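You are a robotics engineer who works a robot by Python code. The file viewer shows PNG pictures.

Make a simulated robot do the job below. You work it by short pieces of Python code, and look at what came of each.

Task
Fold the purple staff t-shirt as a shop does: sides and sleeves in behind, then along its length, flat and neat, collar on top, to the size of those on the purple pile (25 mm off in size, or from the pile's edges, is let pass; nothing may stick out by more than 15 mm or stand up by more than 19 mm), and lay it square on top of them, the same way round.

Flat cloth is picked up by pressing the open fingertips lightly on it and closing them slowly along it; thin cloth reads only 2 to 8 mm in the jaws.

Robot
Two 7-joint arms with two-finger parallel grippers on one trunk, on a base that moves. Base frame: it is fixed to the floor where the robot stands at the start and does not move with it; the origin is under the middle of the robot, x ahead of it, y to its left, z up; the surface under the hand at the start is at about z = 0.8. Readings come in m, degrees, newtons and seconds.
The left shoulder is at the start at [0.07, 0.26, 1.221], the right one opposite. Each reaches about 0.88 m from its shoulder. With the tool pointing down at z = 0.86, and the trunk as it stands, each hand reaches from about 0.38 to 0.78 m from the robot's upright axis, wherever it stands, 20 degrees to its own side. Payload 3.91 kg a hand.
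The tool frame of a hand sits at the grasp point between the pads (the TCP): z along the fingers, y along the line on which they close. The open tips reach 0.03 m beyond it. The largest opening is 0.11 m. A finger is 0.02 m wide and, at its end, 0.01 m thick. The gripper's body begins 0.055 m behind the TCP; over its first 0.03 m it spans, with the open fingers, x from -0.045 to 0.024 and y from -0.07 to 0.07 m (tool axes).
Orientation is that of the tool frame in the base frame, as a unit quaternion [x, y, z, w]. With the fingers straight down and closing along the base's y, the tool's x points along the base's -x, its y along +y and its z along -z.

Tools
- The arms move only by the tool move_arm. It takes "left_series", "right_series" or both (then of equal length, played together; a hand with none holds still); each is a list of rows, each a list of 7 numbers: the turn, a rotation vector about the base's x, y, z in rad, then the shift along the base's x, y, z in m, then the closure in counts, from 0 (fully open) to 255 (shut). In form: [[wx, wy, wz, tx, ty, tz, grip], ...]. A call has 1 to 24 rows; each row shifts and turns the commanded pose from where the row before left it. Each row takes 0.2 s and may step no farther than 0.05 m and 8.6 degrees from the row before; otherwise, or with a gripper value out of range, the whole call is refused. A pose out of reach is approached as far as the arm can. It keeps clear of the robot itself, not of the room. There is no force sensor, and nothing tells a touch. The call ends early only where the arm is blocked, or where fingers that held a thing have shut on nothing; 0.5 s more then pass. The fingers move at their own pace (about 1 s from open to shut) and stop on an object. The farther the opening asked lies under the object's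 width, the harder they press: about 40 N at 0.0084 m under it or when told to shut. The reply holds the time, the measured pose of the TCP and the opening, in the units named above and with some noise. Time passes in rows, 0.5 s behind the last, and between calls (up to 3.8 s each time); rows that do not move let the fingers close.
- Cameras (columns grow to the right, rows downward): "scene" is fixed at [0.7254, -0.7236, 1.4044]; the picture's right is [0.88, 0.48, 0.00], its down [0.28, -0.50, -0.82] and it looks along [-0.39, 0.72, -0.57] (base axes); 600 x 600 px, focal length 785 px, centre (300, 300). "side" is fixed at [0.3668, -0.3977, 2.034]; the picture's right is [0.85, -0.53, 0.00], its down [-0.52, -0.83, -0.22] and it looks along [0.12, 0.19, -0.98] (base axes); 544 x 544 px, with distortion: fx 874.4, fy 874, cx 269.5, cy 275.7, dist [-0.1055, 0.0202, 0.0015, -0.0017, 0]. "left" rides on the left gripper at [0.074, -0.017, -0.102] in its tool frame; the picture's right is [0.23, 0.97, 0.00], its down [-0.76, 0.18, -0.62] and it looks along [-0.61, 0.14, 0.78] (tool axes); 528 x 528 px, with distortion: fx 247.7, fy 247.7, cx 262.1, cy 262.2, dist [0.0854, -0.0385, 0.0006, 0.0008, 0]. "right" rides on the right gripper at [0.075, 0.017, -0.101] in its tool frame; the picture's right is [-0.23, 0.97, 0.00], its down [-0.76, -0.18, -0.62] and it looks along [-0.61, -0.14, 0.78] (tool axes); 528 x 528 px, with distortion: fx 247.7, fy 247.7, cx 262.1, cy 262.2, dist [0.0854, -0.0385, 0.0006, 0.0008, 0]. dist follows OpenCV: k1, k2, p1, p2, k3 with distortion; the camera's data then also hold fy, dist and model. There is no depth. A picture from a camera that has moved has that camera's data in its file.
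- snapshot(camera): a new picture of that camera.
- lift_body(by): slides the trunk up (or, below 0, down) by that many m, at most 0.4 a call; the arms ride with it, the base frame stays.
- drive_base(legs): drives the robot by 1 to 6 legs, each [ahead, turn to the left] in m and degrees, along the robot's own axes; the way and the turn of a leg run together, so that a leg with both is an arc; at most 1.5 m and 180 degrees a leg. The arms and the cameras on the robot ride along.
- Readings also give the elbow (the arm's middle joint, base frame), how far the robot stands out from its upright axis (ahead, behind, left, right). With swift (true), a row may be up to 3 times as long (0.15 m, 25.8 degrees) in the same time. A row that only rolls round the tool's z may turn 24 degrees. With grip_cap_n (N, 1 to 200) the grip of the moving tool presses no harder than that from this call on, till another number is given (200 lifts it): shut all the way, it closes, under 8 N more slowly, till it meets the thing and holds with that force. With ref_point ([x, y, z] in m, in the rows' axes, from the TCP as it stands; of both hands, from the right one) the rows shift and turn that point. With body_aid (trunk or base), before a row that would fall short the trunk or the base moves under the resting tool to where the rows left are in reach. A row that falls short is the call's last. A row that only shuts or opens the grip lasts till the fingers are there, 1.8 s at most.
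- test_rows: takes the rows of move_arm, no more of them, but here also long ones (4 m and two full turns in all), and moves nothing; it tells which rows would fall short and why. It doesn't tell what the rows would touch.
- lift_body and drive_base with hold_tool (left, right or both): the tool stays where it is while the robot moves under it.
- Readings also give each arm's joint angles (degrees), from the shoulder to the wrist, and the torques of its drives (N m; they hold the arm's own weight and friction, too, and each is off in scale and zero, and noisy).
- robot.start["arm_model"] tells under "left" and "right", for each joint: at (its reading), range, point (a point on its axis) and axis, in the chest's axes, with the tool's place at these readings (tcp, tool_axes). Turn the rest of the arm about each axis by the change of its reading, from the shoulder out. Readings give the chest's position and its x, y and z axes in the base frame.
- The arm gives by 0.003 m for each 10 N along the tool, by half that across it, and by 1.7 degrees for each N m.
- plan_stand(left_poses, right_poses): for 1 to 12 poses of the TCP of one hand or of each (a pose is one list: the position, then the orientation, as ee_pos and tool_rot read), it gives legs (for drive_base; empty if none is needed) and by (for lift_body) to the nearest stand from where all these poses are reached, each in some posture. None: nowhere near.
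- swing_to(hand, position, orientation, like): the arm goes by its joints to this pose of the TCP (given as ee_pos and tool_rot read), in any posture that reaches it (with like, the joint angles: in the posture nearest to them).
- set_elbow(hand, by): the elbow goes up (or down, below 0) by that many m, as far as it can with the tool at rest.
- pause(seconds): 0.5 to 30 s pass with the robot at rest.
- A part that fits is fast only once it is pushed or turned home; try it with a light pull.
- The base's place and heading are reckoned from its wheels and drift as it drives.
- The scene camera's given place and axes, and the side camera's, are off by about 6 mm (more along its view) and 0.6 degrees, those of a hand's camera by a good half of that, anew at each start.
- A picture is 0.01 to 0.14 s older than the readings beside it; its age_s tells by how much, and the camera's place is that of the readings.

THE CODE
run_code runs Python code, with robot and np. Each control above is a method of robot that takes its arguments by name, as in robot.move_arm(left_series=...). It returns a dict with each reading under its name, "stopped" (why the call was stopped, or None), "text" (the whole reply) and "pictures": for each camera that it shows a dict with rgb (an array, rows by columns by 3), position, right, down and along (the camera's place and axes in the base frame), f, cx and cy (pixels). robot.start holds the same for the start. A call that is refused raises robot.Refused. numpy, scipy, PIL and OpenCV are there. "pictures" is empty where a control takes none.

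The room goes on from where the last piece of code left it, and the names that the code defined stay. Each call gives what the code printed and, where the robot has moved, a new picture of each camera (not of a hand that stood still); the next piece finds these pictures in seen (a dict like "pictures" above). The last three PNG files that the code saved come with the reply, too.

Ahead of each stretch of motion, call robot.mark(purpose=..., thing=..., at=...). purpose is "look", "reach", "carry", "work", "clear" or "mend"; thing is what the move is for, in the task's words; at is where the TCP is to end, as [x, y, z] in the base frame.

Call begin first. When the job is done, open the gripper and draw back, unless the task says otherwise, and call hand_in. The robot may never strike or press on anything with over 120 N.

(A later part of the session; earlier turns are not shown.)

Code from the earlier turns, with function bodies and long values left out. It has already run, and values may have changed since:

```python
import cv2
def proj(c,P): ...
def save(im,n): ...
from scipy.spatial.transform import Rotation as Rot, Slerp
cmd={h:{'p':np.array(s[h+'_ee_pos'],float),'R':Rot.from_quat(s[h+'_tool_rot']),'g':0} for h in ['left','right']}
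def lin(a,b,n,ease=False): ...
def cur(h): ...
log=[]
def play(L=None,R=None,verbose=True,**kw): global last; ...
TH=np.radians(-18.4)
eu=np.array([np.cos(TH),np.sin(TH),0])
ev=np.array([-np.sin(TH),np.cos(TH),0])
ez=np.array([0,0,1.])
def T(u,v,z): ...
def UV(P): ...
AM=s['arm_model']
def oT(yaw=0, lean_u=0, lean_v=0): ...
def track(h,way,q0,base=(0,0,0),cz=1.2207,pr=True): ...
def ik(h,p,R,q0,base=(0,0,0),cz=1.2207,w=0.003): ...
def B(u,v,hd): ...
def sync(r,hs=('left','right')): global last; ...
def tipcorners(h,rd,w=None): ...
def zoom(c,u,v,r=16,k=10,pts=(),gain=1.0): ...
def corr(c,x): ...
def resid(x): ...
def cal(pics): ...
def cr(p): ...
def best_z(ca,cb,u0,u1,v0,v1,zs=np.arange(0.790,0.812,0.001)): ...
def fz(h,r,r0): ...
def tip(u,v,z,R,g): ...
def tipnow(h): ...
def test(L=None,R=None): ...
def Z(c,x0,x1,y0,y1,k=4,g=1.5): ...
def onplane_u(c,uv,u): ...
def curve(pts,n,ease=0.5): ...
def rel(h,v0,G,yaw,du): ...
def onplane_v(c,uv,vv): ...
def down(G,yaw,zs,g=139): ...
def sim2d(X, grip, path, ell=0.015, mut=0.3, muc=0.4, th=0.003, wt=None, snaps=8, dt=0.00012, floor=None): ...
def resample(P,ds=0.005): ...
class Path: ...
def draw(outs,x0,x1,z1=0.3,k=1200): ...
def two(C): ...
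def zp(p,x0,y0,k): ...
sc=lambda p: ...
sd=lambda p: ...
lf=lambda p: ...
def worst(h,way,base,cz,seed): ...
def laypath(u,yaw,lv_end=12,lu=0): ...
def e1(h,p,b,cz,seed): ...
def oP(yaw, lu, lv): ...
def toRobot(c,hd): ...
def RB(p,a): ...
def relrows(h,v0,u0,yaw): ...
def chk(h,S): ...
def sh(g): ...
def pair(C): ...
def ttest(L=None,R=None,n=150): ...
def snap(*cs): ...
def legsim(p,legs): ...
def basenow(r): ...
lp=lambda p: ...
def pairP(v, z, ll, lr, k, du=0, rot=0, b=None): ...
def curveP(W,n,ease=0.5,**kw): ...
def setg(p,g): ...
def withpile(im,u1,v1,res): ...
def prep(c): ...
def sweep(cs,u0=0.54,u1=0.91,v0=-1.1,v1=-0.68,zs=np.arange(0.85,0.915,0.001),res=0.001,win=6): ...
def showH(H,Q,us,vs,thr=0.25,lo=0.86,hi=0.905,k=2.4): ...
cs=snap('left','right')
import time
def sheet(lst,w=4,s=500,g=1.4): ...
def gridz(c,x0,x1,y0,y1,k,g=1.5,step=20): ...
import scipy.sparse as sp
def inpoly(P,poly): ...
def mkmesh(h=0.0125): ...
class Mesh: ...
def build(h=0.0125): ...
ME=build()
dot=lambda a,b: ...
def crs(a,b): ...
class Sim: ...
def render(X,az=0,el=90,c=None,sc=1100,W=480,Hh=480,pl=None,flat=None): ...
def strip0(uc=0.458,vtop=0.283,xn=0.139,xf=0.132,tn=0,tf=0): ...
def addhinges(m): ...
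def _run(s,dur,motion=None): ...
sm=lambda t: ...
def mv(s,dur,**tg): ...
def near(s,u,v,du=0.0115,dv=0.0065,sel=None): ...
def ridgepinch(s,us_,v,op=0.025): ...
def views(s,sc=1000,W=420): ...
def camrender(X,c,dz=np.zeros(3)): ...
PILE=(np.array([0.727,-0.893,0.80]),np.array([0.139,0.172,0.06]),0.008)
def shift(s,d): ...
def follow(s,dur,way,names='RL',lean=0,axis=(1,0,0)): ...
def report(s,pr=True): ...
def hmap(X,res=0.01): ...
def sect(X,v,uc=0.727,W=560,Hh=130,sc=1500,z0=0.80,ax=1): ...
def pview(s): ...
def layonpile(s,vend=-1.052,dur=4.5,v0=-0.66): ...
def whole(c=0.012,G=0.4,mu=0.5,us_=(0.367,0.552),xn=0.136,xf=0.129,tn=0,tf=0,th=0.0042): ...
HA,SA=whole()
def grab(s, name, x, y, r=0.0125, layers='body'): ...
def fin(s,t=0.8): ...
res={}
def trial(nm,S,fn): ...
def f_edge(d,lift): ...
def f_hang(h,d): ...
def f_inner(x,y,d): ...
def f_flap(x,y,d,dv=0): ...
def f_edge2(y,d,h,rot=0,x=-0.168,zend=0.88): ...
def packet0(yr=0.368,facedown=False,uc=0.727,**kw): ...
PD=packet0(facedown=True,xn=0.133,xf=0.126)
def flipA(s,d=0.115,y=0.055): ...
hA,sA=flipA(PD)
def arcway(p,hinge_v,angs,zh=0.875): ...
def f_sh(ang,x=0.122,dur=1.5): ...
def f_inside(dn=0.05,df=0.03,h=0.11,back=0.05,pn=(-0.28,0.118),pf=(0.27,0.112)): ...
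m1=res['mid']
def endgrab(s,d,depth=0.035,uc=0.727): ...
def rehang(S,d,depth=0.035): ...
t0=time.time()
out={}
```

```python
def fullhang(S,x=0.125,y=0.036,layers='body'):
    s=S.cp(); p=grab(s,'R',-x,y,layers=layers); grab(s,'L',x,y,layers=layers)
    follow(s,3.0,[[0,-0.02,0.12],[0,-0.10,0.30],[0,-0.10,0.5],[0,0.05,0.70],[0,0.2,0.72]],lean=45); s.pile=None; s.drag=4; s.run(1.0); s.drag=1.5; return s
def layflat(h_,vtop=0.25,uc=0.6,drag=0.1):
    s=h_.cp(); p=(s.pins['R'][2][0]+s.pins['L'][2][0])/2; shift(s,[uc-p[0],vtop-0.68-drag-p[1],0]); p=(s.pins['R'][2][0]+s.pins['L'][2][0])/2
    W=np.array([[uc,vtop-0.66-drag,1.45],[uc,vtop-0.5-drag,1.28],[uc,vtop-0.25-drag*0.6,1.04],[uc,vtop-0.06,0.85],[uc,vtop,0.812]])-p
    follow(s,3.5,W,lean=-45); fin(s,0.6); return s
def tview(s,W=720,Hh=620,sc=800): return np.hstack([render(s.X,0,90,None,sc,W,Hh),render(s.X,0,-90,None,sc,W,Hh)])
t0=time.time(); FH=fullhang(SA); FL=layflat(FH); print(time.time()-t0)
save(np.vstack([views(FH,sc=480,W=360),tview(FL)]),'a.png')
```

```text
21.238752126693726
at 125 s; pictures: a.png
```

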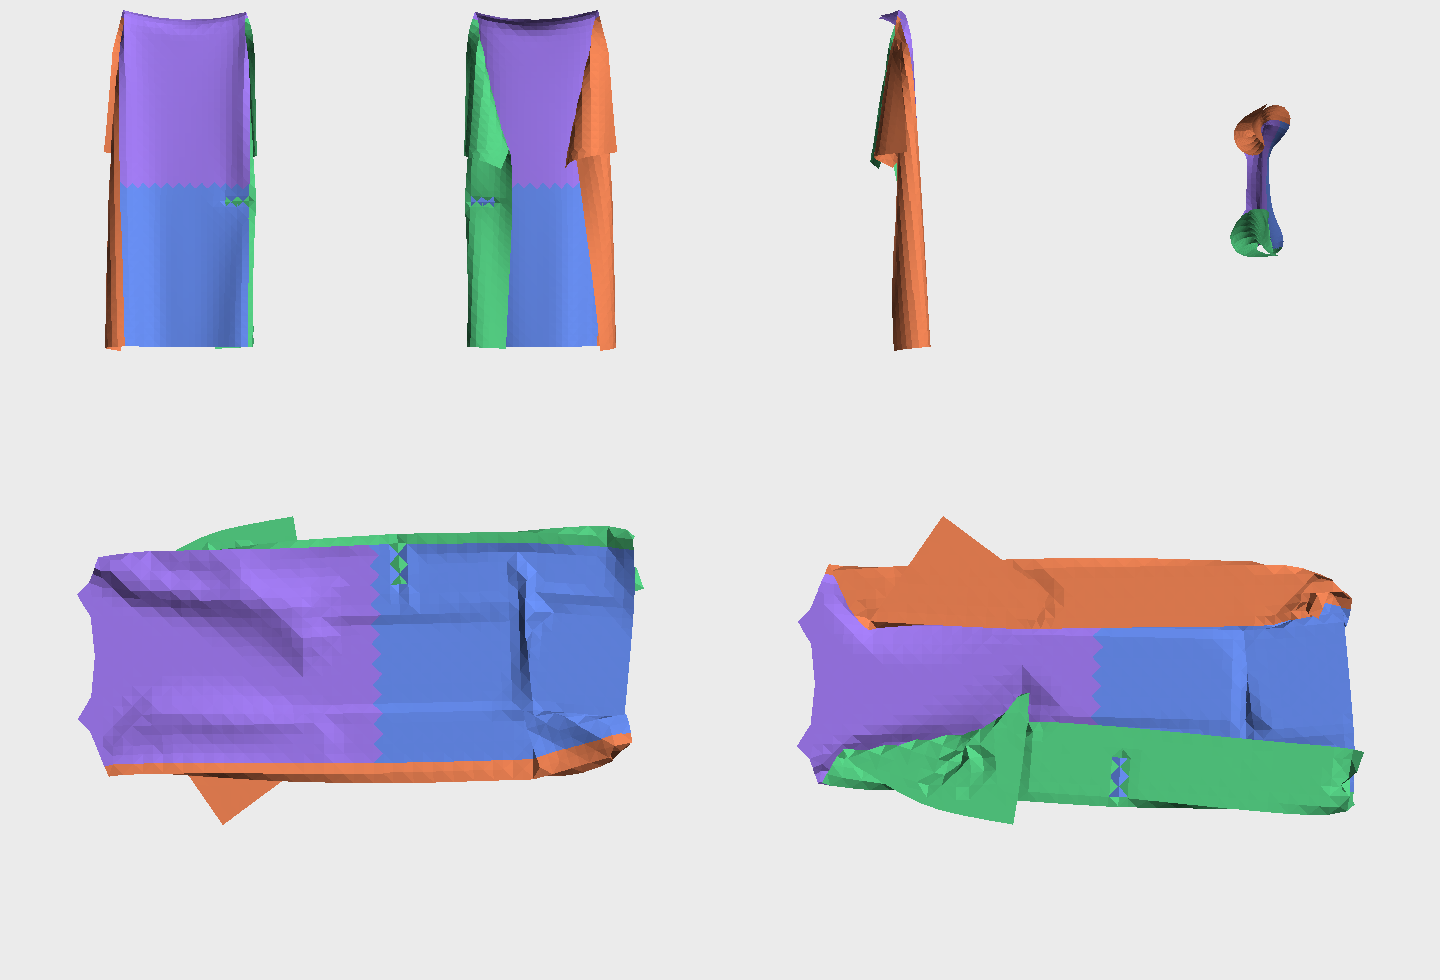

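```python
nt_=len(ME.T)
ME.S=sp.vstack([sp.identity(ME.n),sp.csr_matrix((np.full(3*nt_,1/3),(np.repeat(np.arange(nt_),3),ME.T.ravel())),(nt_,ME.n))]).tocsr()
def gboxes(tipp,R,op):
    # tipp: point between the fingertips; tool axes R (table frame)
    o=[]
    for sg in (-1,1):
        o.append((tipp+R.apply([0,sg*(op/2+0.005),-0.0425]),R,np.array([0.010,0.005,0.0425])))
        o.append((tipp+R.apply([0,sg*(op/2+0.009),-0.055]),R,np.array([0.010,0.009,0.030])))
    o.append((tipp+R.apply([-0.0105,0,-0.11]),R,np.array([0.0345,0.07,0.025])))
    return o
def _run(s,dur,motion=None,grip=None):
    dt=s.dt; nb=12; m=ME.m[0]; kc=m*500.**2; cc=m*150.; nt=len(ME.T); NB=int(round(dur/dt/nb)); wg=-9.81*ME.w
    for b in range(NB):
        s.contacts(); X,V=s.X,s.V; Tr=ME.T
        N=crs(X[Tr[:,1]]-X[Tr[:,0]],X[Tr[:,2]]-X[Tr[:,0]]); N/=np.linalg.norm(N,axis=1)[:,None]
        th=np.clip(np.arccos(np.clip(dot(N[ME.tt[:,0]],N[ME.tt[:,1]]),-1,1)),1e-3,2.85); bw=(s.B*th/np.sin(th))[:,None]
        pi=None
        if s.pins:
            if motion is not None:
                for k_,pose in motion((b+1)/NB).items(): s.pins[k_][2]=pose
            pi=np.concatenate([p[0] for p in s.pins.values()]); tg=np.vstack([p[2][0]+p[2][1].apply(p[1]) for p in s.pins.values()]); pv=(tg-X[pi])/(nb*dt)
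        BJ=None
        if grip is not None or s.boxes:
            B0=grip(b/NB) if grip else s.boxes; B1=grip((b+1)/NB) if grip else s.boxes; s.boxes=B1; Pt=ME.S@X
            best=np.full(len(Pt),0.008); bn=np.zeros_like(Pt); bv=np.zeros_like(Pt)
            for (c0,R0_,h_),(c1,R1_,_) in zip(B0,B1):
                M0=R0_.as_matrix(); l=(Pt-c0)@M0; q=np.abs(l)-(h_-0.002); k=np.nonzero(q.max(1)<0.01)[0]
                if not len(k): continue
                q=q[k]; qp=np.maximum(q,0); ln=np.linalg.norm(qp,axis=1); ins=ln<1e-9; nn=qp/(ln[:,None]+1e-12); nn[ins]=np.eye(3)[q[ins].argmax(1)]
                d=np.where(ins,q.max(1),ln)-0.002; u_=d<best[k]; kk=k[u_]; best[kk]=d[u_]; bn[kk]=(nn*np.sign(l[k]))[u_]@M0.T; bv[kk]=(l[kk]@R1_.as_matrix().T+c1-Pt[kk])/(nb*dt)
            bi=np.nonzero(best<0.008)[0]
            if len(bi):
                if not isinstance(s.bs,np.ndarray): s.bs=np.zeros_like(Pt)
                BJ=ME.S[bi]; BJT=BJ.T.tocsr(); bn=bn[bi]; bv=bv[bi]; bo=dot(Pt[bi],bn)-best[bi]+s.th/2; bvn=dot(bv,bn); bsp=s.bs[bi]; bsp-=dot(bsp,bn)[:,None]*bn
        for it in range(nb):
            F=ME.D@(X+V*(0.25*dt)); Fx,Fy=F[:nt],F[nt:]
            sx=(0.5*s.ks)*(dot(Fx,Fx)-1)[:,None]; sy=(0.5*s.ks)*(dot(Fy,Fy)-1)[:,None]; sh_=s.G*dot(Fx,Fy)[:,None]
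            f=-(ME.DT@np.vstack([sx*Fx+sh_*Fy,sy*Fy+sh_*Fx]))-ME.KT@(bw*(ME.K@(X+0.002*V))); f[:,2]+=wg
            if len(s.key):
                dv=s.J@V; vn=dot(dv,s.cn); pen=s.th-dot(s.J@X,s.cn); fn=np.where(pen>0,np.maximum(0.5*kc*pen-0.5*cc*vn,0),0)
                vt=dv-vn[:,None]*s.cn; s.cs-=(0.25*kc*dt)*vt; ft=s.cs-0.25*cc*vt; sc=np.minimum(1,s.mu*fn/(np.sqrt(dot(ft,ft))+1e-15))[:,None]; s.cs*=sc
                f+=s.JT@(fn[:,None]*s.cn+ft*sc)
            if len(s.gi):
                dv=V[s.gi]; vn=dot(dv,s.gn); pen=s.go-dot(X[s.gi],s.gn); fn=np.where(pen>0,np.maximum(kc*pen-cc*vn,0),0)
                vt=dv-vn[:,None]*s.gn; s.gsp-=(0.5*kc*dt)*vt; ft=s.gsp-0.5*cc*vt; sc=np.minimum(1,s.gm*fn/(np.sqrt(dot(ft,ft))+1e-15))[:,None]; s.gsp*=sc
                f[s.gi]+=fn[:,None]*s.gn+ft*sc
            if BJ is not None:
                dv=BJ@V-bv; vn=dot(dv,bn); pen=bo-dot(BJ@X,bn); bo=bo+bvn*dt; fn=np.where(pen>0,np.maximum(0.6*kc*pen-0.6*cc*vn,0),0)
                vt=dv-vn[:,None]*bn; bsp-=(0.3*kc*dt)*vt; ft=bsp-0.3*cc*vt; sc=np.minimum(1,getattr(s,'muf',1.0)*fn/(np.sqrt(dot(ft,ft))+1e-15))[:,None]; bsp*=sc
                f+=BJT@(fn[:,None]*bn+ft*sc)
            V*=1-s.drag*dt; V+=f*(dt/m)
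            if pi is not None: V[pi]=pv
            X+=V*dt
        s.sp[:]=0; s.sp[s.key]=s.cs; s.gs[:]=0; s.gs[s.gi]=s.gsp; s.t+=nb*dt
        if BJ is not None: s.bs[:]=0; s.bs[bi]=bsp
    return s
Sim.run=_run
def Rin(pitch,roll=0,head=0):
    # fingers point along +u (turned by head), pitched down; roll 0: camera on top, jaws close sideways
    p=np.radians(pitch); z=np.array([np.cos(p),0,-np.sin(p)]); x=np.array([np.sin(p),0,np.cos(p)])
    return Rot.from_euler('z',head,degrees=True)*Rot.from_matrix(np.c_[x,np.cross(z,x),z])*Rot.from_euler('z',roll,degrees=True)
def gmove(s,keys,durs):
    # keys: list of lists (one per hand) of (tip,R,opening)
    for a,b,d in zip(keys[:-1],keys[1:],durs):
        sl=[Slerp([0,1],Rot.concatenate([x[1],y[1]])) for x,y in zip(a,b)]
        def g(t):
            t=sm(t); return sum([gboxes(np.array(x[0])*(1-t)+np.array(y[0])*t,l(t),x[2]*(1-t)+y[2]*t) for x,y,l in zip(a,b,sl)],[])
        s.run(d,None,g)
    return s
def poke(v,z,depth,op=0.06,pitch=20,zin=0.881,out=None):
    def f(s):
        R=Rin(pitch); K=[[((0.535,v,z),R,op)],[((0.585,v,zin),R,op)],[((0.585+depth,v,zin),R,op)]]
        gmove(s,K,[0.5,0.6]); res['mid']=s.cp()
        gmove(s,[K[-1],[((0.53,v,zin+0.004) if out is None else out,R,op)]],[0.5]); s.boxes=[]
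    return f
t0=time.time(); M_=[]
for nm,a in dict(p1=(-0.81,0.845,0.04),p2=(-0.81,0.845,0.065),p3=(-0.81,0.862,0.05)).items():
    trial(nm,SA,poke(*a)); M_.append(res['mid'])
print(time.time()-t0)
save(np.vstack([pview(M_[1]),pview(res['p2']),pview(M_[2]),pview(res['p3'])]),'a.png')
```

```text
p1: up 35/10 30/9 28/6 15/5 6/7 | lo 16/9 14/9 8/10 13/10 10/9 | v -1.078 -0.707 hem -0.754 | z med 0.876 max 0.893
p2: up 35/10 30/9 28/7 15/5 6/7 | lo 16/9 14/9 8/10 13/10 10/9 | v -1.078 -0.707 hem -0.754 | z med 0.876 max 0.893
p3: up 35/10 30/9 28/6 15/5 6/7 | lo 16/9 14/9 8/10 13/10 10/9 | v -1.078 -0.707 hem -0.754 | z med 0.876 max 0.893
33.04439353942871
at 125 s; pictures: a.png
```

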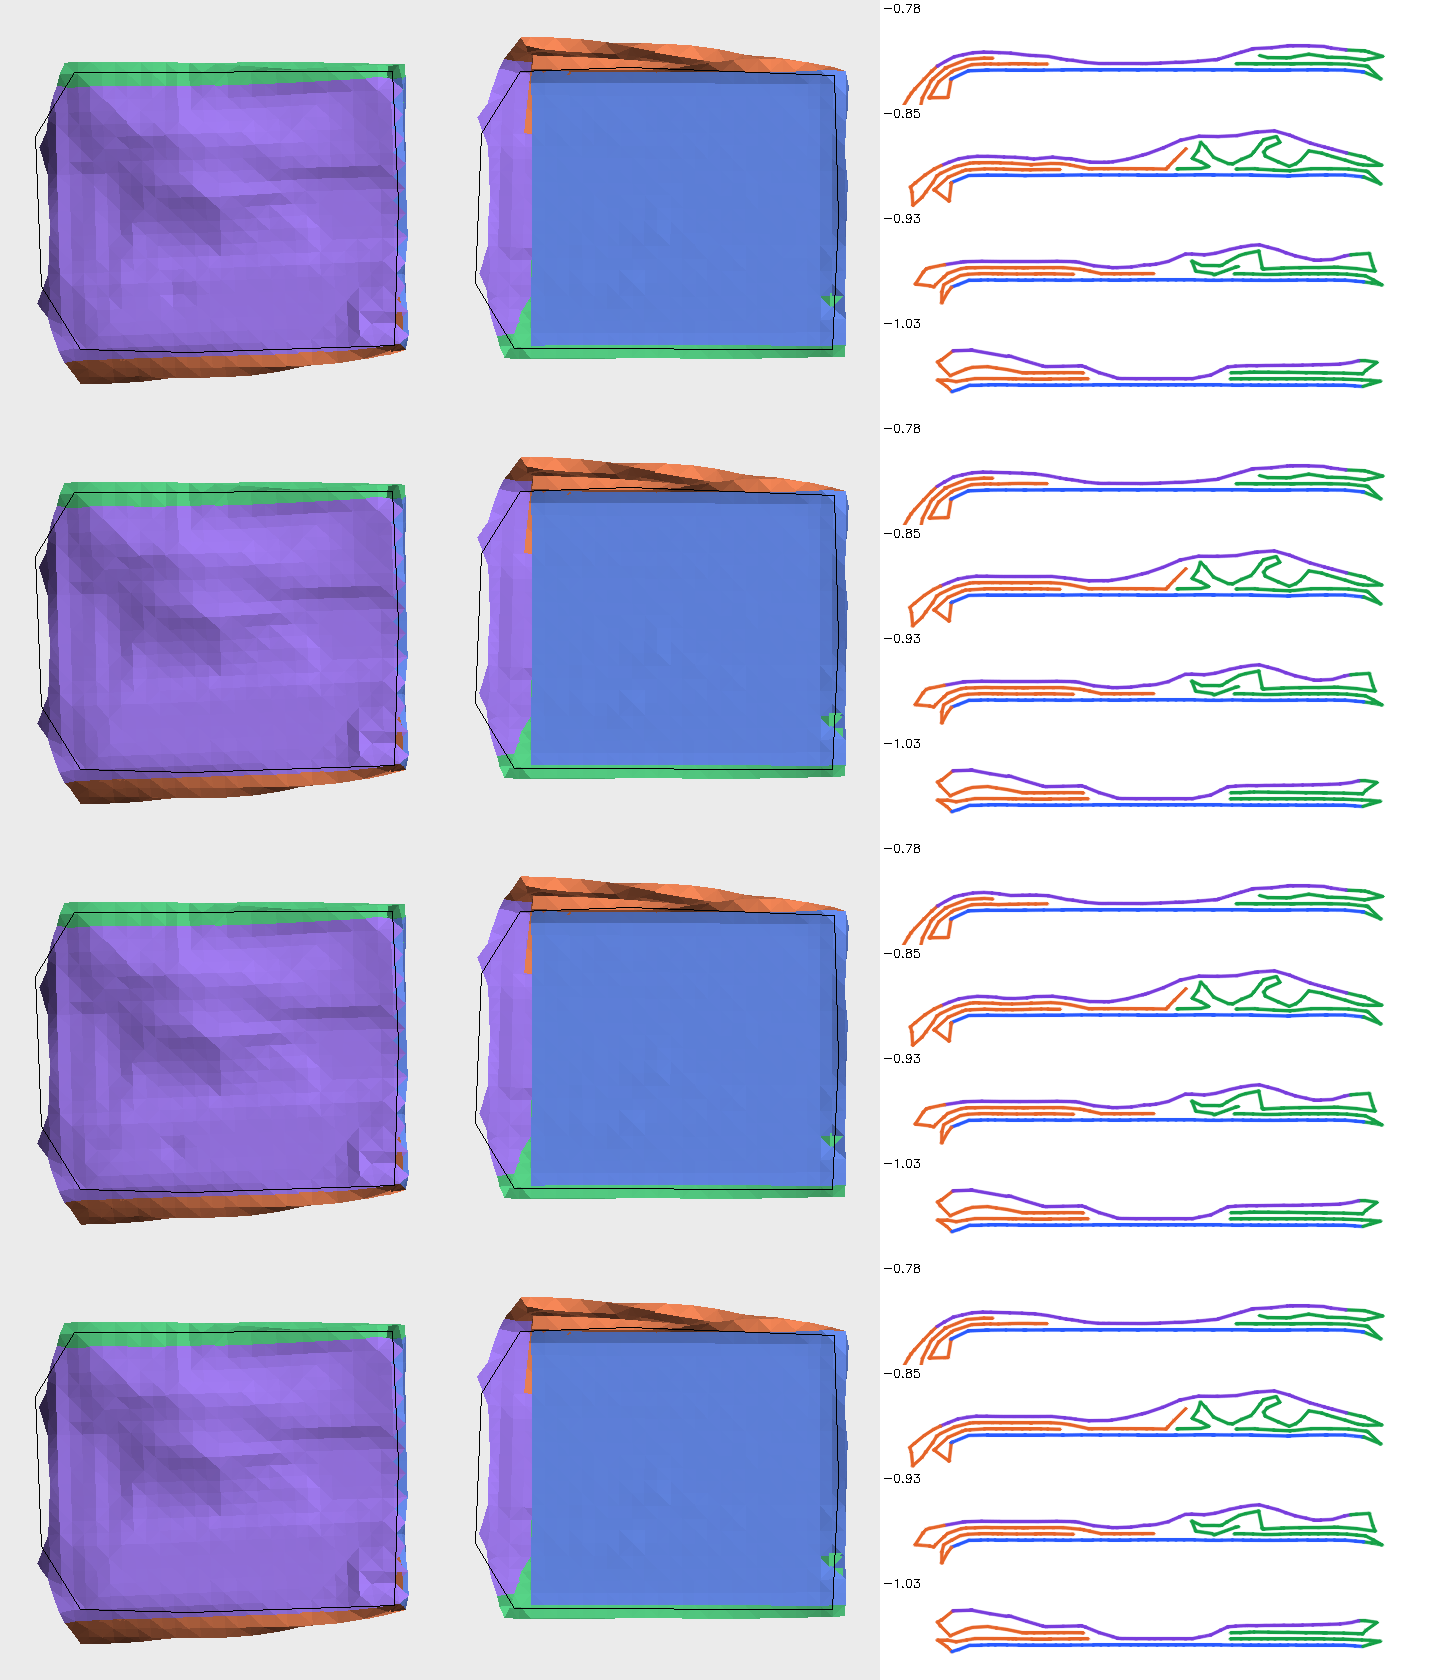

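```python
RT=Rot.from_euler('z',TH) if abs(TH)<3 else Rot.from_euler('z',TH,degrees=True)
print(RT.apply([1,0,0]),eu)
def toB(R): return RT*R
def camof2(pose,h):
    p,R=pose[0],pose[1]; c=p+R.apply([0.075,0.017 if h=='right' else -0.017,-0.101]); d=R.apply([-0.61,-0.14 if h=='right' else 0.14,0.78]); return np.round(UV(c),3),np.round(UV(d),2)
lr=log[-1]; print(np.round(lr['right_joint angles']),np.round(lr['left_joint angles']),lr['trunk travel left (down, up)'],basenow(lr))
print({h:[np.round(j['range']) for j in AM[h]['joints']] if isinstance(AM[h],dict) and 'joints' in AM[h] else type(AM[h]) for h in AM})
for pitch,roll,head in ((25,-90,0),(25,90,0),(35,-90,-20),(30,0,0),(35,-60,-10)):
    pose=tip(0.52,-0.78,0.885,toB(Rin(pitch,roll,head)),116)
    S_=lin(cur('right'),pose,20)
    print(pitch,roll,head,camof2(pose,'right'),np.degrees((pose[1]*cmd['right']['R'].inv()).magnitude()).round(),ttest(None,S_,260))
```

```text
[ 0.94887601 -0.31564904  0.        ] [ 0.94887601 -0.31564904  0.        ]
[105. -20. -97.  67. -80.  22. -43.] [ 114.   26. -121.   83.  -73.   23.    6.] [-0.758, 0.182] [  0.19054875  -0.79425917 -17.40410591]
{'left': <class 'dict'>, 'right': <class 'dict'>}
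25 -90 0 (array([ 0.408, -0.705,  0.956]), array([ 0.65, -0.61, -0.46])) 94.0 right hand would fall short: row 7, 8, 9, 10, 11, 12, 13, 14, 15, 16, 17, 18, 19, 20 (row 7: joint 2, 5 at its end (1 is at the shoulder); short by 0.005 m and 2.0 degrees; the last pose is in reach with the trunk moved by 0.05 m; with body_aid the robot looks
25 90 0 (array([ 0.394, -0.855,  0.925]), array([ 0.77,  0.61, -0.2 ])) 124.0 right hand would fall short: row 14, 15, 16, 17, 18, 19, 20 (row 14: joint 2, 5 at its end (1 is at the shoulder); short by 0.014 m and 6.0 degrees; the last pose is in reach with the trunk moved by 0.1 m; with body_aid the robot looks for a place from which t
35 -90 -20 (array([ 0.454, -0.676,  0.974]), array([ 0.32, -0.76, -0.56])) 75.0 right hand would fall short: row 6, 7, 8, 9, 10, 11, 12, 13, 14, 15, 16, 17, 18, 19, 20 (row 6: joint 2, 5 at its end (1 is at the shoulder); short by 0.006 m and 2.0 degrees; no clear posture reaches the last pose from here; it does with the base -0.1 m ahead
30 0 0 (array([ 0.444, -0.797,  1.015]), array([ 0.37,  0.14, -0.92])) 66.0 right hand would fall short: row 12, 13, 14, 15, 16, 17, 18, 19, 20 (row 12: joint 2, 5 at its end (1 is at the shoulder); short by 0.01 m and 3.0 degrees; the last pose is in reach with the trunk moved by 0.05 m; with body_aid the robot looks for a place from
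35 -60 -10 (array([ 0.454, -0.711,  1.003]), array([ 0.31, -0.52, -0.8 ])) 65.0 right hand would fall short: row 9, 10, 11, 12, 13, 14, 15, 16, 17, 18, 19, 20 (row 9: joint 2, 5 at its end (1 is at the shoulder); short by 0.011 m and 3.0 degrees; the last pose is in reach with the trunk moved by 0.1 m; with body_aid the robot looks for a
at 125 s; pictures: scene, side
```

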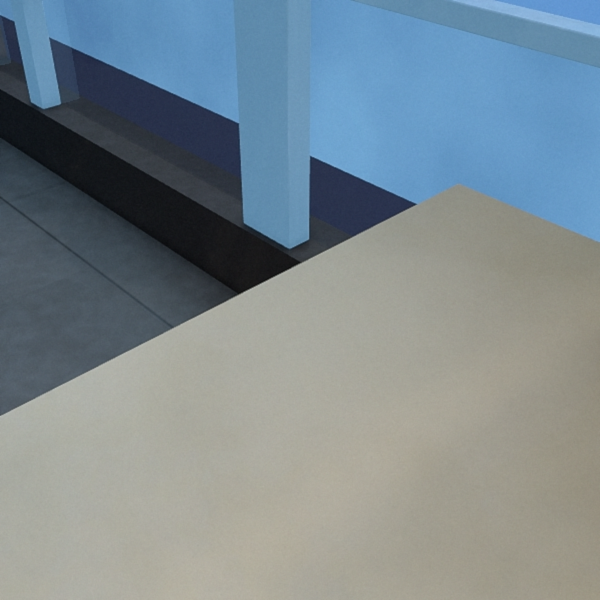

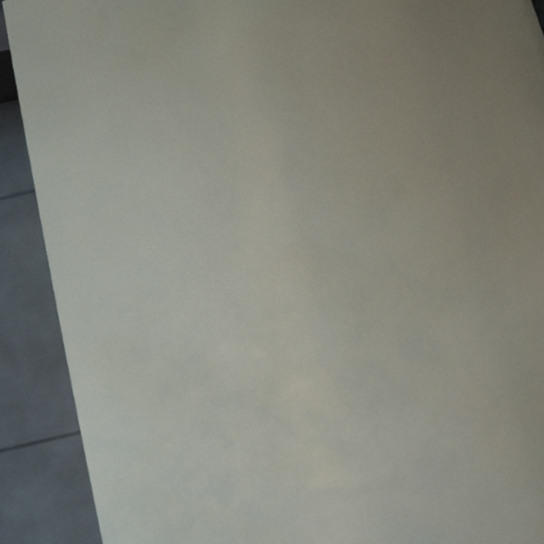

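```python
def fakecam(pose,h):
    c0=cs[h]; p0_=np.array(log[-1][h+'_ee_pos']); R0_=Rot.from_quat(log[-1][h+'_tool_rot']); dR=pose[1]*R0_.inv()
    c=dict(c0); c['position']=pose[0]+dR.apply(np.array(c0['position'])-p0_)
    for k in ('right','down','along'): c[k]=dR.apply(np.array(c0[k]))
    return c
def visible(c,h,pts):
    uv=proj(c,np.array([T(*p) for p in pts])); lim=(275+ (uv[:,0]-30)*0.16) if h=='left' else (328-(uv[:,0]-50)*0.16)
    return uv.round(0),(uv[:,0]>15)&(uv[:,0]<513)&(uv[:,1]>15)&(uv[:,1]<lim-8)
TG=[(0.56,-0.76,0.855),(0.575,-0.9,0.86),(0.73,-0.74,0.865),(0.885,-0.75,0.86)]
cand=[]
for head in (-30,-50,-70,-90):
  for pitch in (15,25,35):
    for roll in (0,60,90,120,-60,-90,-120,180):
      R=Rin(pitch,roll,head)
      for cp_ in ((0.47,-0.58),(0.55,-0.55)):
        off=R.apply([0.075,-0.017,-0.131]); 
        low=min(R.apply([x,y,z])[2] for x,y,z in [(0.01,0.04,0),(0.01,-0.04,0),(-0.01,0.04,0),(-0.01,-0.04,0),(0.024,0.07,-0.085),(-0.045,0.07,-0.085),(0.024,-0.07,-0.085),(-0.045,-0.07,-0.085),(0.1,0,-0.131),(0.1,-0.04,-0.131)])
        zt=0.822-low; tp=np.array([cp_[0]-off[0],cp_[1]-off[1],zt]); pose=tip(*tp,toB(R),116); c=fakecam(pose,'left'); uv,ok_=visible(c,'left',TG)
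        if ok_.all() and zt+off[2]<0.93 and tp[1]>-0.70: cand.append((np.degrees((pose[1]*cmd['left']['R'].inv()).magnitude()).round(),head,pitch,roll,tp.round(3),round(zt+off[2],3),pose))
cand.sort(key=lambda x:x[0]); print(len(cand))
for c_ in cand[:14]: print(c_[:6],ttest(lin(cur('left'),c_[6],22),None,110))
```

```text
13
(np.float64(70.0), -50, 35, -120, array([ 0.595, -0.691,  0.854]), np.float64(0.887)) ok
(np.float64(78.0), -50, 25, -120, array([ 0.597, -0.694,  0.858]), np.float64(0.866)) ok
(np.float64(86.0), -50, 15, -120, array([ 0.597, -0.694,  0.87 ]), np.float64(0.854)) ok
(np.float64(90.0), -30, 25, -120, array([ 0.564, -0.699,  0.858]), np.float64(0.866)) left hand would fall short: row 15, 16, 17, 18, 19, 20, 22 (row 15: joint 4 at its end (1 is at the shoulder);
(np.float64(96.0), -30, 15, -120, array([ 0.563, -0.699,  0.87 ]), np.float64(0.854)) left hand would fall short: row 14, 15, 16, 17 (row 14: joint 4 at its end (1 is at the shoulder); short by 0.
(np.float64(99.0), -70, 35, 180, array([ 0.617, -0.685,  0.83 ]), np.float64(0.844)) ok
(np.float64(104.0), -70, 25, 180, array([ 0.617, -0.686,  0.857]), np.float64(0.845)) ok
(np.float64(109.0), -70, 15, 180, array([ 0.616, -0.681,  0.885]), np.float64(0.846)) ok
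(np.float64(115.0), -50, 35, 180, array([ 0.58 , -0.684,  0.83 ]), np.float64(0.844)) ok
(np.float64(119.0), -50, 25, 180, array([ 0.58 , -0.684,  0.857]), np.float64(0.845)) ok
(np.float64(123.0), -50, 15, 180, array([ 0.577, -0.681,  0.885]), np.float64(0.846)) ok
(np.float64(153.0), -70, 15, 120, array([ 0.584, -0.679,  0.87 ]), np.float64(0.882)) ok
(np.float64(176.0), -70, 15, 90, array([ 0.582, -0.669,  0.868]), np.float64(0.918)) ok
at 125 s; pictures: scene, side
```

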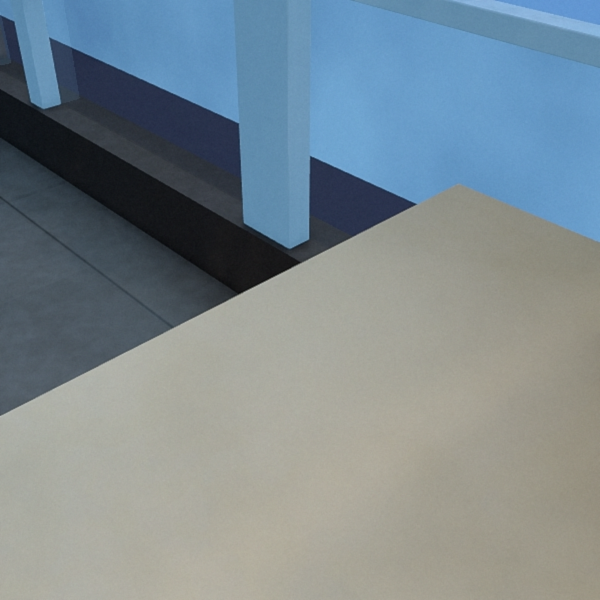

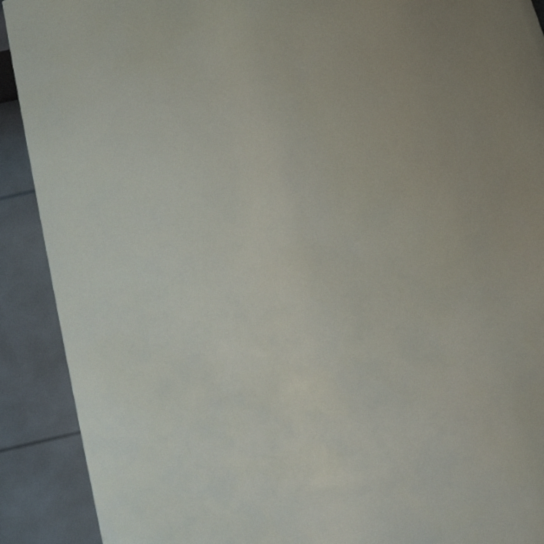

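```python
pA=tip(0.80,-0.64,0.89,toB(Rin(45,-115,-70)),116); pB=tip(0.605,-0.672,0.866,toB(Rin(35,-120,-52)),116)
for p_ in (pA,pB):
    print(camof2(p_,'left'),visible(fakecam(p_,'left'),'left',TG))
SA_=lin(cur('left'),pA,10,ease=True); SB_=lin(pA,pB,9,ease=True)
print(chk('left',SA_+SB_),ttest(SA_+SB_,None,200))
for q_ in SA_[::2]+SB_[::2]:
    print(np.round(UV(q_[0]+q_[1].apply([0,0,0.03])),3),camof2(q_,'left')[0])
```

```text
(array([ 0.814, -0.501,  0.949]), array([-0.18, -0.94, -0.28])) (array([[124., 352.],
       [199., 332.],
       [226., 273.],
       [348., 174.]]), array([False, False,  True,  True]))
(array([ 0.565, -0.529,  0.898]), array([ 0.18, -0.98, -0.1 ])) (array([[205., 274.],
       [229., 285.],
       [362., 174.],
       [463.,  99.]]), array([ True,  True,  True,  True]))
(np.float64(6.1), np.float64(0.029)) ok
[ 0.84  -0.705  1.022] [ 0.899 -0.651  1.151]
[ 0.831 -0.692  0.993] [ 0.883 -0.616  1.114]
[ 0.821 -0.676  0.958] [ 0.861 -0.574  1.064]
[ 0.811 -0.659  0.925] [ 0.839 -0.536  1.01 ]
[ 0.803 -0.645  0.899] [ 0.82  -0.509  0.965]
[ 0.786 -0.642  0.888] [ 0.796 -0.502  0.946]
[ 0.742 -0.65   0.883] [ 0.74  -0.507  0.934]
[ 0.689 -0.659  0.876] [ 0.672 -0.514  0.921]
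[ 0.639 -0.667  0.87 ] [ 0.608 -0.523  0.907]
[ 0.605 -0.672  0.866] [ 0.565 -0.529  0.898]
at 125 s; pictures: scene, side
```

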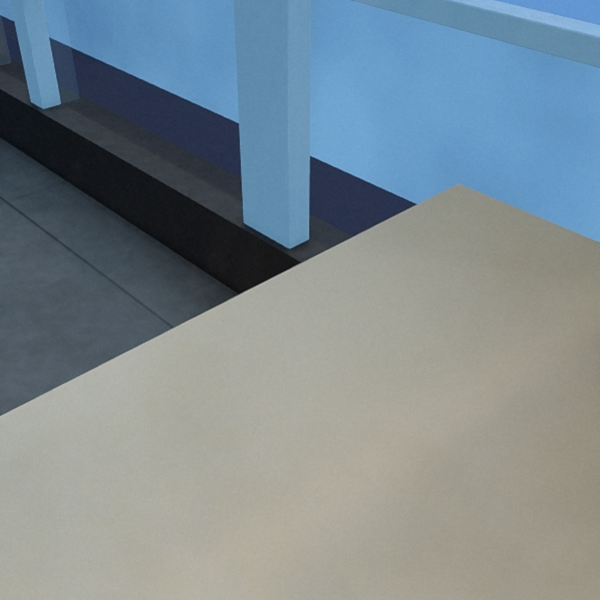

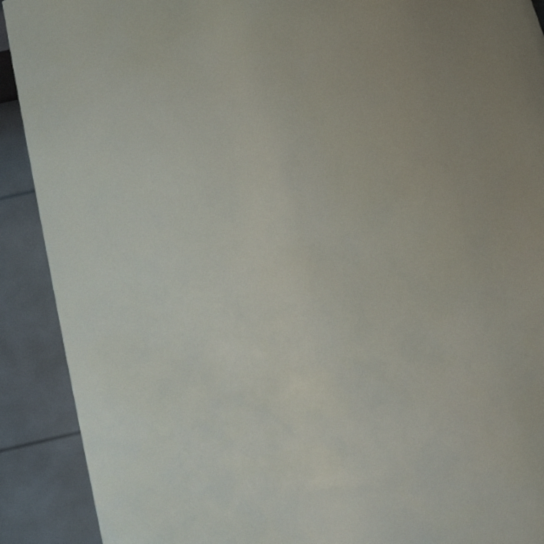

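```python
pA=tip(0.80,-0.64,0.89,toB(Rin(45,-115,-70)),60); pB=tip(0.582,-0.672,0.87,toB(Rin(35,-120,-54)),46)
SA_=lin(cur('left'),pA,10,ease=True); SB_=lin(pA,pB,9,ease=True)
print(ttest(SA_+SB_,None,200))
robot.mark(purpose='look',thing='the sides of the folded purple t-shirt on the pile',at=[float(x) for x in pB[0]])
r=play(L=SA_); P26=snap('left')
if not r['stopped']:
    r=play(L=SB_); P27=snap('left')
def upright(c,yaw,pitch,f=900,W=900,Hh=420,g=1.6):
    a,e=np.radians(yaw),np.radians(pitch); fw=(np.cos(a)*eu+np.sin(a)*ev)*np.cos(e)-np.sin(e)*ez; rt=np.sin(a)*eu-np.cos(a)*ev; dn=np.cross(fw,rt)
    x,y=np.meshgrid((np.arange(W)-W/2)/f,(np.arange(Hh)-Hh/2)/f); Pw=np.array(c['position'])+fw+x[...,None]*rt+y[...,None]*dn
    m=proj(c,Pw.reshape(-1,3)).reshape(Hh,W,2).astype(np.float32)
    im=cv2.remap(np.ascontiguousarray(c['rgb']),m[...,0],m[...,1],cv2.INTER_CUBIC)
    return (255*np.clip((im/255.)*g,0,1)**0.75).astype(np.uint8), dict(position=np.array(c['position']),right=rt,down=dn,along=fw,f=f,cx=W/2,cy=Hh/2)
a,cA=upright(P26['left'],-92,18,f=1000,W=1400,Hh=520); b,cB=upright(P27['left'],-62,8,f=1000,W=1400,Hh=520)
save(np.vstack([a,b]),'a.png')
```

```text
ok
t 128.6
left [0.557, -0.8387, 0.9104] err [ 0.0005 -0.0001 -0.0008] ang 0.3 w 0.0853 q [82.0, 68.4, -113.0, 105.8, -18.5, 4.3, 5.2] tq [15.07, 2.68, 8.07, 1.31, 1.7, 0.25, 0.12]
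right [0.3919, -0.9618, 1.0598] err [0.0002 0.0003 0.    ] ang 0.0 w 0.0598 q [104.9, -20.4, -97.1, 66.8, -79.5, 21.9, -43.2] tq [14.51, 4.47, 5.19, -2.53, 0.15, -0.02, 0.11]
t 130.9
left [0.3328, -0.7977, 0.8867] err [ 0.0001  0.0002 -0.0005] ang 0.2 w 0.0912 q [39.6, 69.6, -120.0, 142.5, 45.8, -31.3, -31.7] tq [7.09, 10.63, 2.36, 7.1, 0.89, 1.13, 0.11]
right [0.392, -0.9616, 1.0598] err [0.0003 0.0005 0.    ] ang 0.0 w 0.0598 q [105.2, -20.4, -96.9, 66.7, -79.7, 22.2, -43.2] tq [14.14, 4.34, 5.38, -2.95, 0.11, -0.03, 0.02]
at 131 s; pictures: scene, left, side, a.png
```

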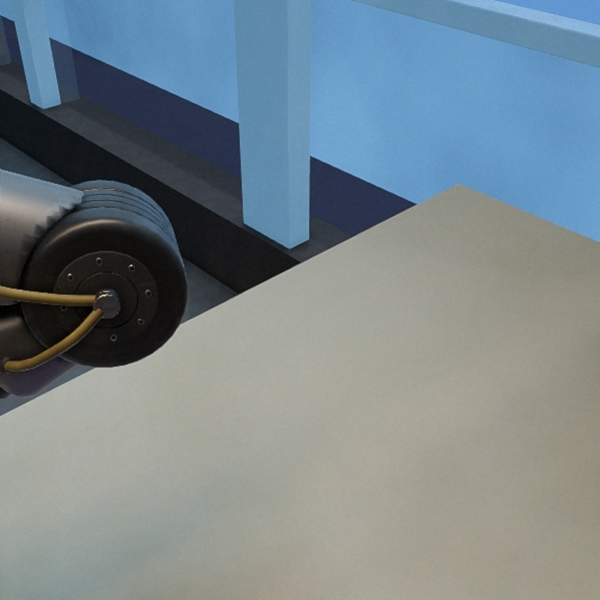

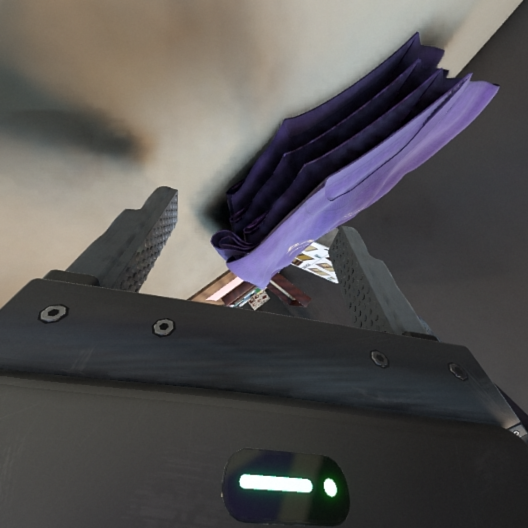

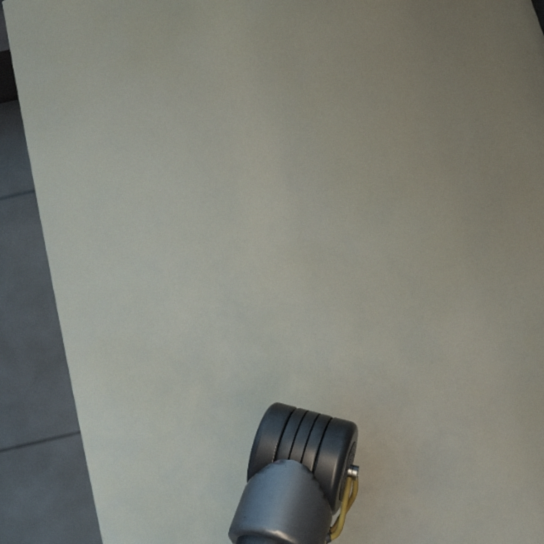

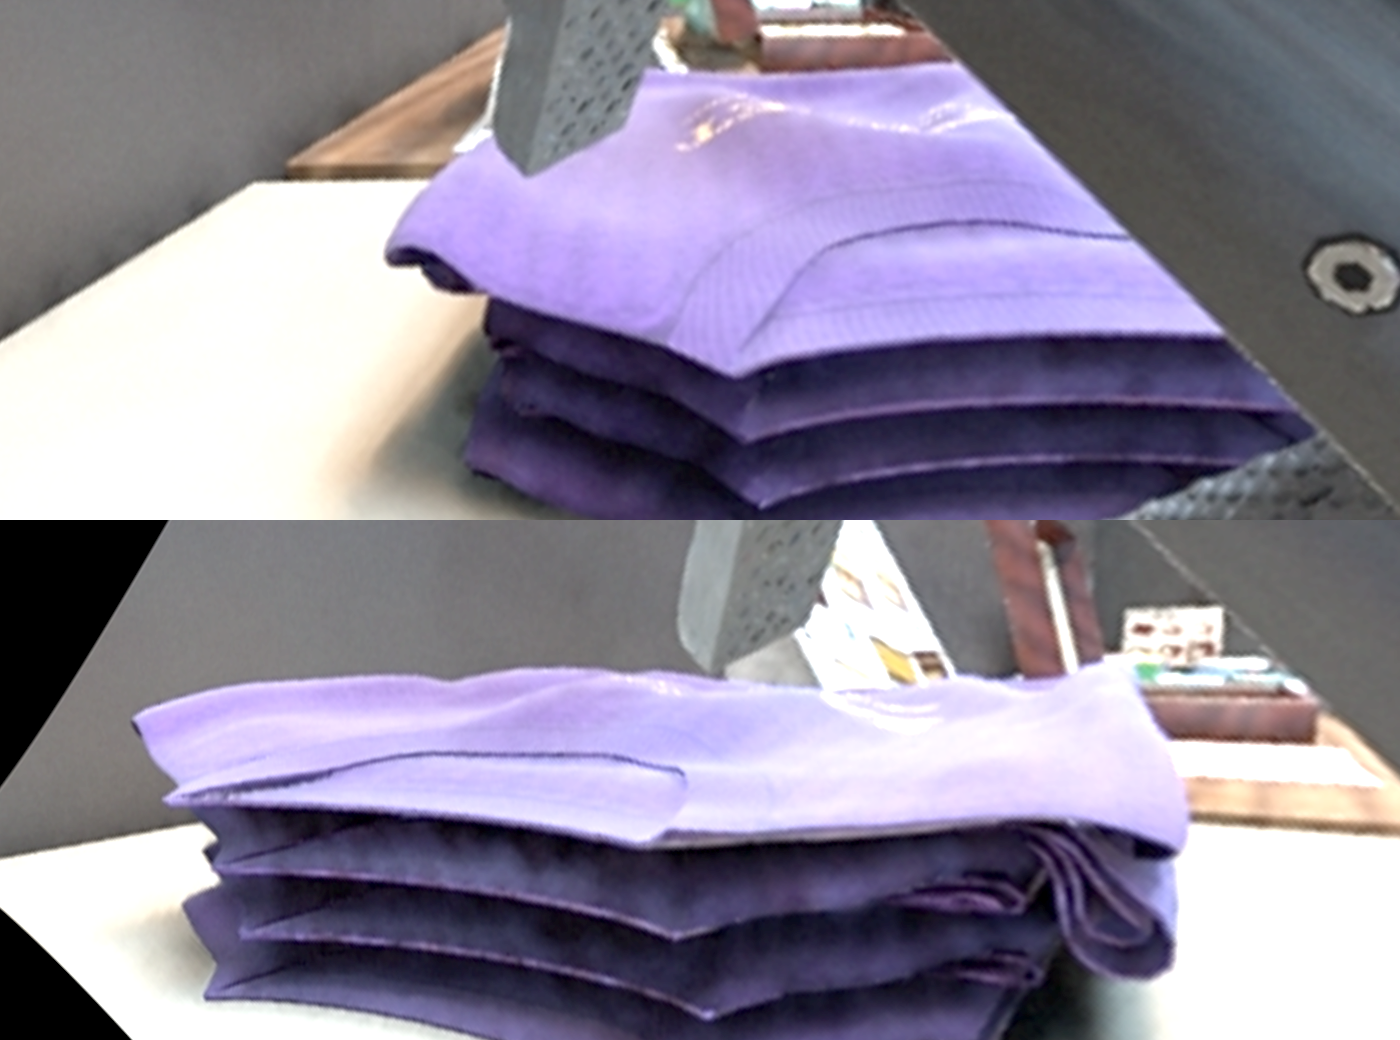

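```python
import multiprocessing as mp
def foldx(X,sg,xc,r,down=True,tp=0,zax=None):
    # fold the part with sg*x>xc round an axis along y, r under (or over) the level 0
    X=X.copy(); a=tp/0.33; nrm=np.array([np.cos(a),np.sin(a)]); d=(sg*X[:,0]-xc)*nrm[0]+(X[:,1]+0.37)*nrm[1]; k=d>0; dd=d[k]; sz=1 if down else -1
    h=r+sz*X[k,2]; ph=np.minimum(dd/r,np.pi); off=h*np.sin(ph)-np.maximum(dd-np.pi*r,0)-dd
    X[k,0]+=sg*off*nrm[0]; X[k,1]+=off*nrm[1]; X[k,2]=sz*(h*np.cos(ph)-r); return X
def strip1(w=0.26,back=None,tp=0,seed=0,uc=0.46,**kw):
    rg=np.random.default_rng(seed); X=np.c_[ME.M[:,0],-ME.M[:,1],np.zeros(ME.n)]
    if back:
        for sg in (-1,1): X=foldx(X,sg,back+rg.normal()*0.003,0.005,False)
        X=foldx(X,-1,w/2-0.008+rg.normal()*0.002,0.006,tp=tp); X=foldx(X,1,w/2-0.022+rg.normal()*0.002,0.015,tp=tp)
    else:
        X=foldx(X,-1,w/2-0.008+rg.normal()*0.002,0.006,tp=tp); X=foldx(X,1,w/2-0.016+rg.normal()*0.002,0.012,tp=tp)
    X+=[uc,0.283,0.803-X[:,2].min()]; X+=rg.normal(size=X.shape)*5e-5
    s=Sim(X,**kw); s.drag=8; s.run(0.55); s.drag=1.5; return s
def ridgepinch(s,us_,v,op=0.025,end=0.0105):
    for n,u in zip('RL',us_):
        s.pin(n+'a',near(s,u,v+op),[u,v+op,0.805]); s.pin(n+'b',near(s,u,v-op),[u,v-op,0.805])
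    d=op-end; mv(s,0.4,Ra=[0,-d,0],La=[0,-d,0],Rb=[0,d,0],Lb=[0,d,0])
    for n,u in zip('RL',us_):
        idx=np.r_[s.pins.pop(n+'a')[0],s.pins.pop(n+'b')[0]]; s.pin(n,idx,[u,v,0.803])
    return s
def op4(s,e=0.055,yr=0.375):
    vr=s.X[ME.M[:,1]<0.001,1].mean()-yr; k=abs(s.X[:,1]-vr)<0.02; a,b=s.X[k,0].min()-0.002,s.X[k,0].max()+0.002
    ridgepinch(s,(a+e,b-e),vr); mv(s,1.8,R=[0,0.02,0.43],L=[0,0.02,0.43]); s.drag=4; s.run(0.7); s.drag=1.5; hx=s.X.copy(); layonpile(s,dur=3.5); return b-a,hx
def job4(a):
    kw=dict(a); e=kw.pop('e',0.055); s=strip1(**kw); w,hx=op4(s,e); return '%s w0 %.3f  '%(a,w)+report(s,False),s.X,hx
def par(fn,args):
    with mp.get_context('fork').Pool(2) as pl_: return pl_.map(fn,args,1)
class XO:
    def __init__(s,X): s.X=X
t0=time.time()
O=par(job4,[dict(w=0.26,e=0.052),dict(w=0.26,e=0.065),dict(w=0.26,e=0.052,back=0.245),dict(w=0.26,e=0.065,back=0.245)])
for o in O: print(o[0])
print(time.time()-t0)
def pv2(X): return cv2.resize(pview(XO(X)),None,fx=0.7,fy=0.7,interpolation=cv2.INTER_AREA)
save(np.vstack([pv2(o[1]) for o in O]),'a.png')
```

```text
Traceback (most recent call last):
  File "code113", line 33, in <module>
    O=par(job4,[dict(w=0.26,e=0.052),dict(w=0.26,e=0.065),dict(w=0.26,e=0.052,back=0.245),dict(w=0.26,e=0.065,back=0.245)])
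  File "code113", line 29, in par
    with mp.get_context('fork').Pool(2) as pl_: return pl_.map(fn,args,1)
                                                       ~~~~~~~^^^^^^^^^^^
_pickle.PicklingError: Can't pickle <function job4 at 0x7f028d7bee80>: attribute lookup job4 on __main__ failed
at 131 s; pictures: none, as the robot has not moved
```

```python
import traceback
def par(fn,args,tmax=115):
    ctx=mp.get_context('fork'); q=ctx.Queue()
    def wk(ix):
        for i in ix:
            try: q.put((i,fn(args[i])))
            except Exception: q.put((i,(traceback.format_exc(),None,None)))
    ps=[ctx.Process(target=wk,args=(list(range(k,len(args),2)),),daemon=True) for k in range(2)]
    for p in ps: p.start()
    o={}; t0=time.time()
    while len(o)<len(args) and time.time()-t0<tmax:
        try: i,v=q.get(timeout=1); o[i]=v
        except Exception: pass
    for p in ps: p.terminate(); p.join()
    return [o[i] for i in sorted(o)]
class XO:
    def __init__(s,X): s.X=X
def pv2(X): return cv2.resize(pview(XO(X)),None,fx=0.7,fy=0.7,interpolation=cv2.INTER_AREA)
t0=time.time()
O=par(job4,[dict(w=0.26,e=0.052),dict(w=0.26,e=0.065),dict(w=0.26,e=0.052,back=0.245),dict(w=0.26,e=0.065,back=0.245)])
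for o in O: print(o[0])
print(time.time()-t0)
save(np.vstack([pv2(o[1]) for o in O]),'a.png')
```

```text
{'w': 0.26, 'e': 0.052} w0 0.257  up -9/18 -11/11 -10/1 -8/-3 -9/-4 | lo 2/20 0/10 0/9 -2/-2 -8/-4 | v -1.076 -0.703 hem -0.753 | z med 0.878 max 0.898
{'w': 0.26, 'e': 0.065} w0 0.257  up 11/11 7/9 -3/-1 -6/-7 -11/-13 | lo -11/-3 -13/-3 -17/-3 -15/-7 -8/-9 | v -1.076 -0.709 hem -0.759 | z med 0.879 max 0.905
{'w': 0.26, 'e': 0.052, 'back': 0.245} w0 0.258  up -3/-4 7/20 -10/17 -10/-16 -9/-14 | lo 3/1 -1/1 -1/0 -2/-4 -6/-9 | v -1.076 -0.707 hem -0.757 | z med 0.881 max 0.904
{'w': 0.26, 'e': 0.065, 'back': 0.245} w0 0.258  up -13/-9 -13/-8 -14/-10 -12/-9 -12/-11 | lo -5/0 -5/0 -5/-3 -8/-8 -10/-12 | v -1.074 -0.696 hem -0.760 | z med 0.881 max 0.900
54.86519408226013
at 131 s; pictures: a.png
```

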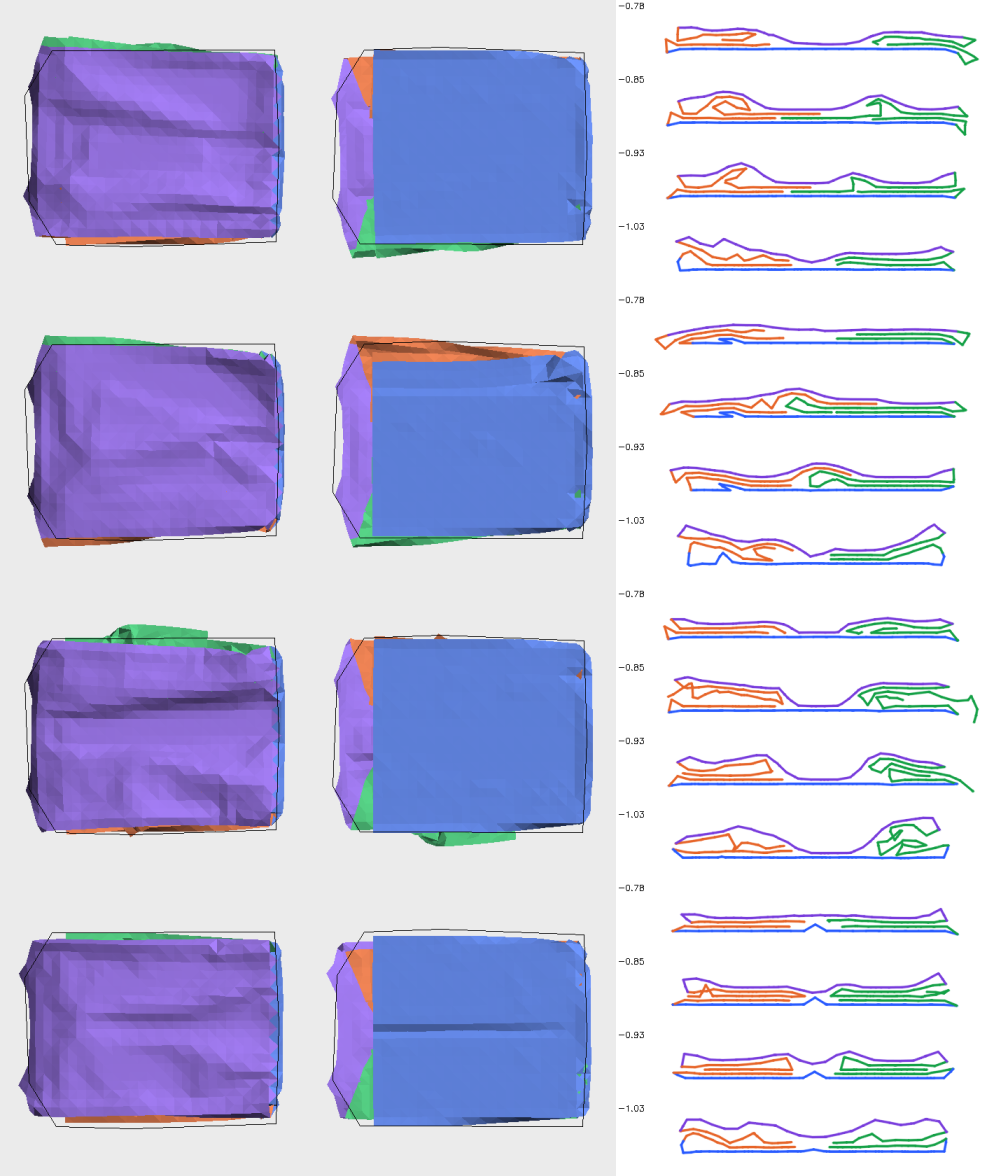

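```python
def onpile(X,**kw):
    s=Sim(X,**kw); s.pile=PILE; s.drag=8; s.run(0.3); s.drag=1.5; return s
def press(s,u,v,op=0.0,z=0.878,stroke=(0,0)):
    R=Rin(90); K=[[((u,v,0.915),R,op)],[((u,v,z),R,op)]]; D=[0.35]
    if any(stroke): K.append([((u+stroke[0],v+stroke[1],z),R,op)]); D.append(0.5)
    K.append([((K[-1][0][0][0],K[-1][0][0][1],0.915),R,op)]); D.append(0.3); gmove(s,K,D); s.boxes=[]; s.run(0.25)
def jobp(i):
    s=onpile(O[i][1]); o=[]
    for it in range(5):
        p=s.X[s.X[:,2].argmax()]; o.append('(%.3f %.3f %.3f)'%(p[0],p[1],p[2]+0.002)); press(s,p[0],p[1])
    return ' '.join(o)+'\n   '+report(s,False),s.X,None
t0=time.time(); O2=par(jobp,[0,1,2,3])
for o in O2: print(o[0])
print(time.time()-t0)
```

```text
(0.610 -1.054 0.898) (0.659 -0.920 0.895) (0.659 -0.920 0.894) (0.659 -0.920 0.894) (0.659 -0.920 0.894)
   up -9/18 -10/11 -9/1 -6/-3 -6/-4 | lo 2/20 0/10 0/9 -1/-2 -3/-4 | v -1.076 -0.704 hem -0.753 | z med 0.878 max 0.894
(0.842 -1.048 0.905) (0.607 -1.049 0.902) (0.605 -1.049 0.894) (0.605 -1.049 0.894) (0.605 -1.049 0.894)
   up 11/11 7/9 -2/-1 -4/-3 -11/-9 | lo -11/-3 -13/-3 -17/-3 -13/-5 -9/-7 | v -1.076 -0.708 hem -0.759 | z med 0.879 max 0.894
(0.841 -1.021 0.905) (0.817 -1.022 0.899) (0.609 -0.872 0.898) (0.671 -0.984 0.897) (0.818 -1.022 0.897)
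   up -3/-4 11/20 -8/16 -10/-12 -9/-11 | lo 3/1 -2/1 -1/0 -2/-3 -6/-8 | v -1.076 -0.706 hem -0.757 | z med 0.880 max 0.896
(0.622 -1.053 0.901) (0.836 -1.054 0.900) (0.836 -1.054 0.895) (0.835 -1.054 0.894) (0.835 -1.055 0.894)
   up -13/-9 -13/-8 -13/-9 -11/-9 -10/-9 | lo -5/0 -5/0 -5/-3 -7/-7 -7/-10 | v -1.075 -0.695 hem -0.760 | z med 0.881 max 0.894
44.32387137413025
at 131 s; pictures: none, as the robot has not moved
```

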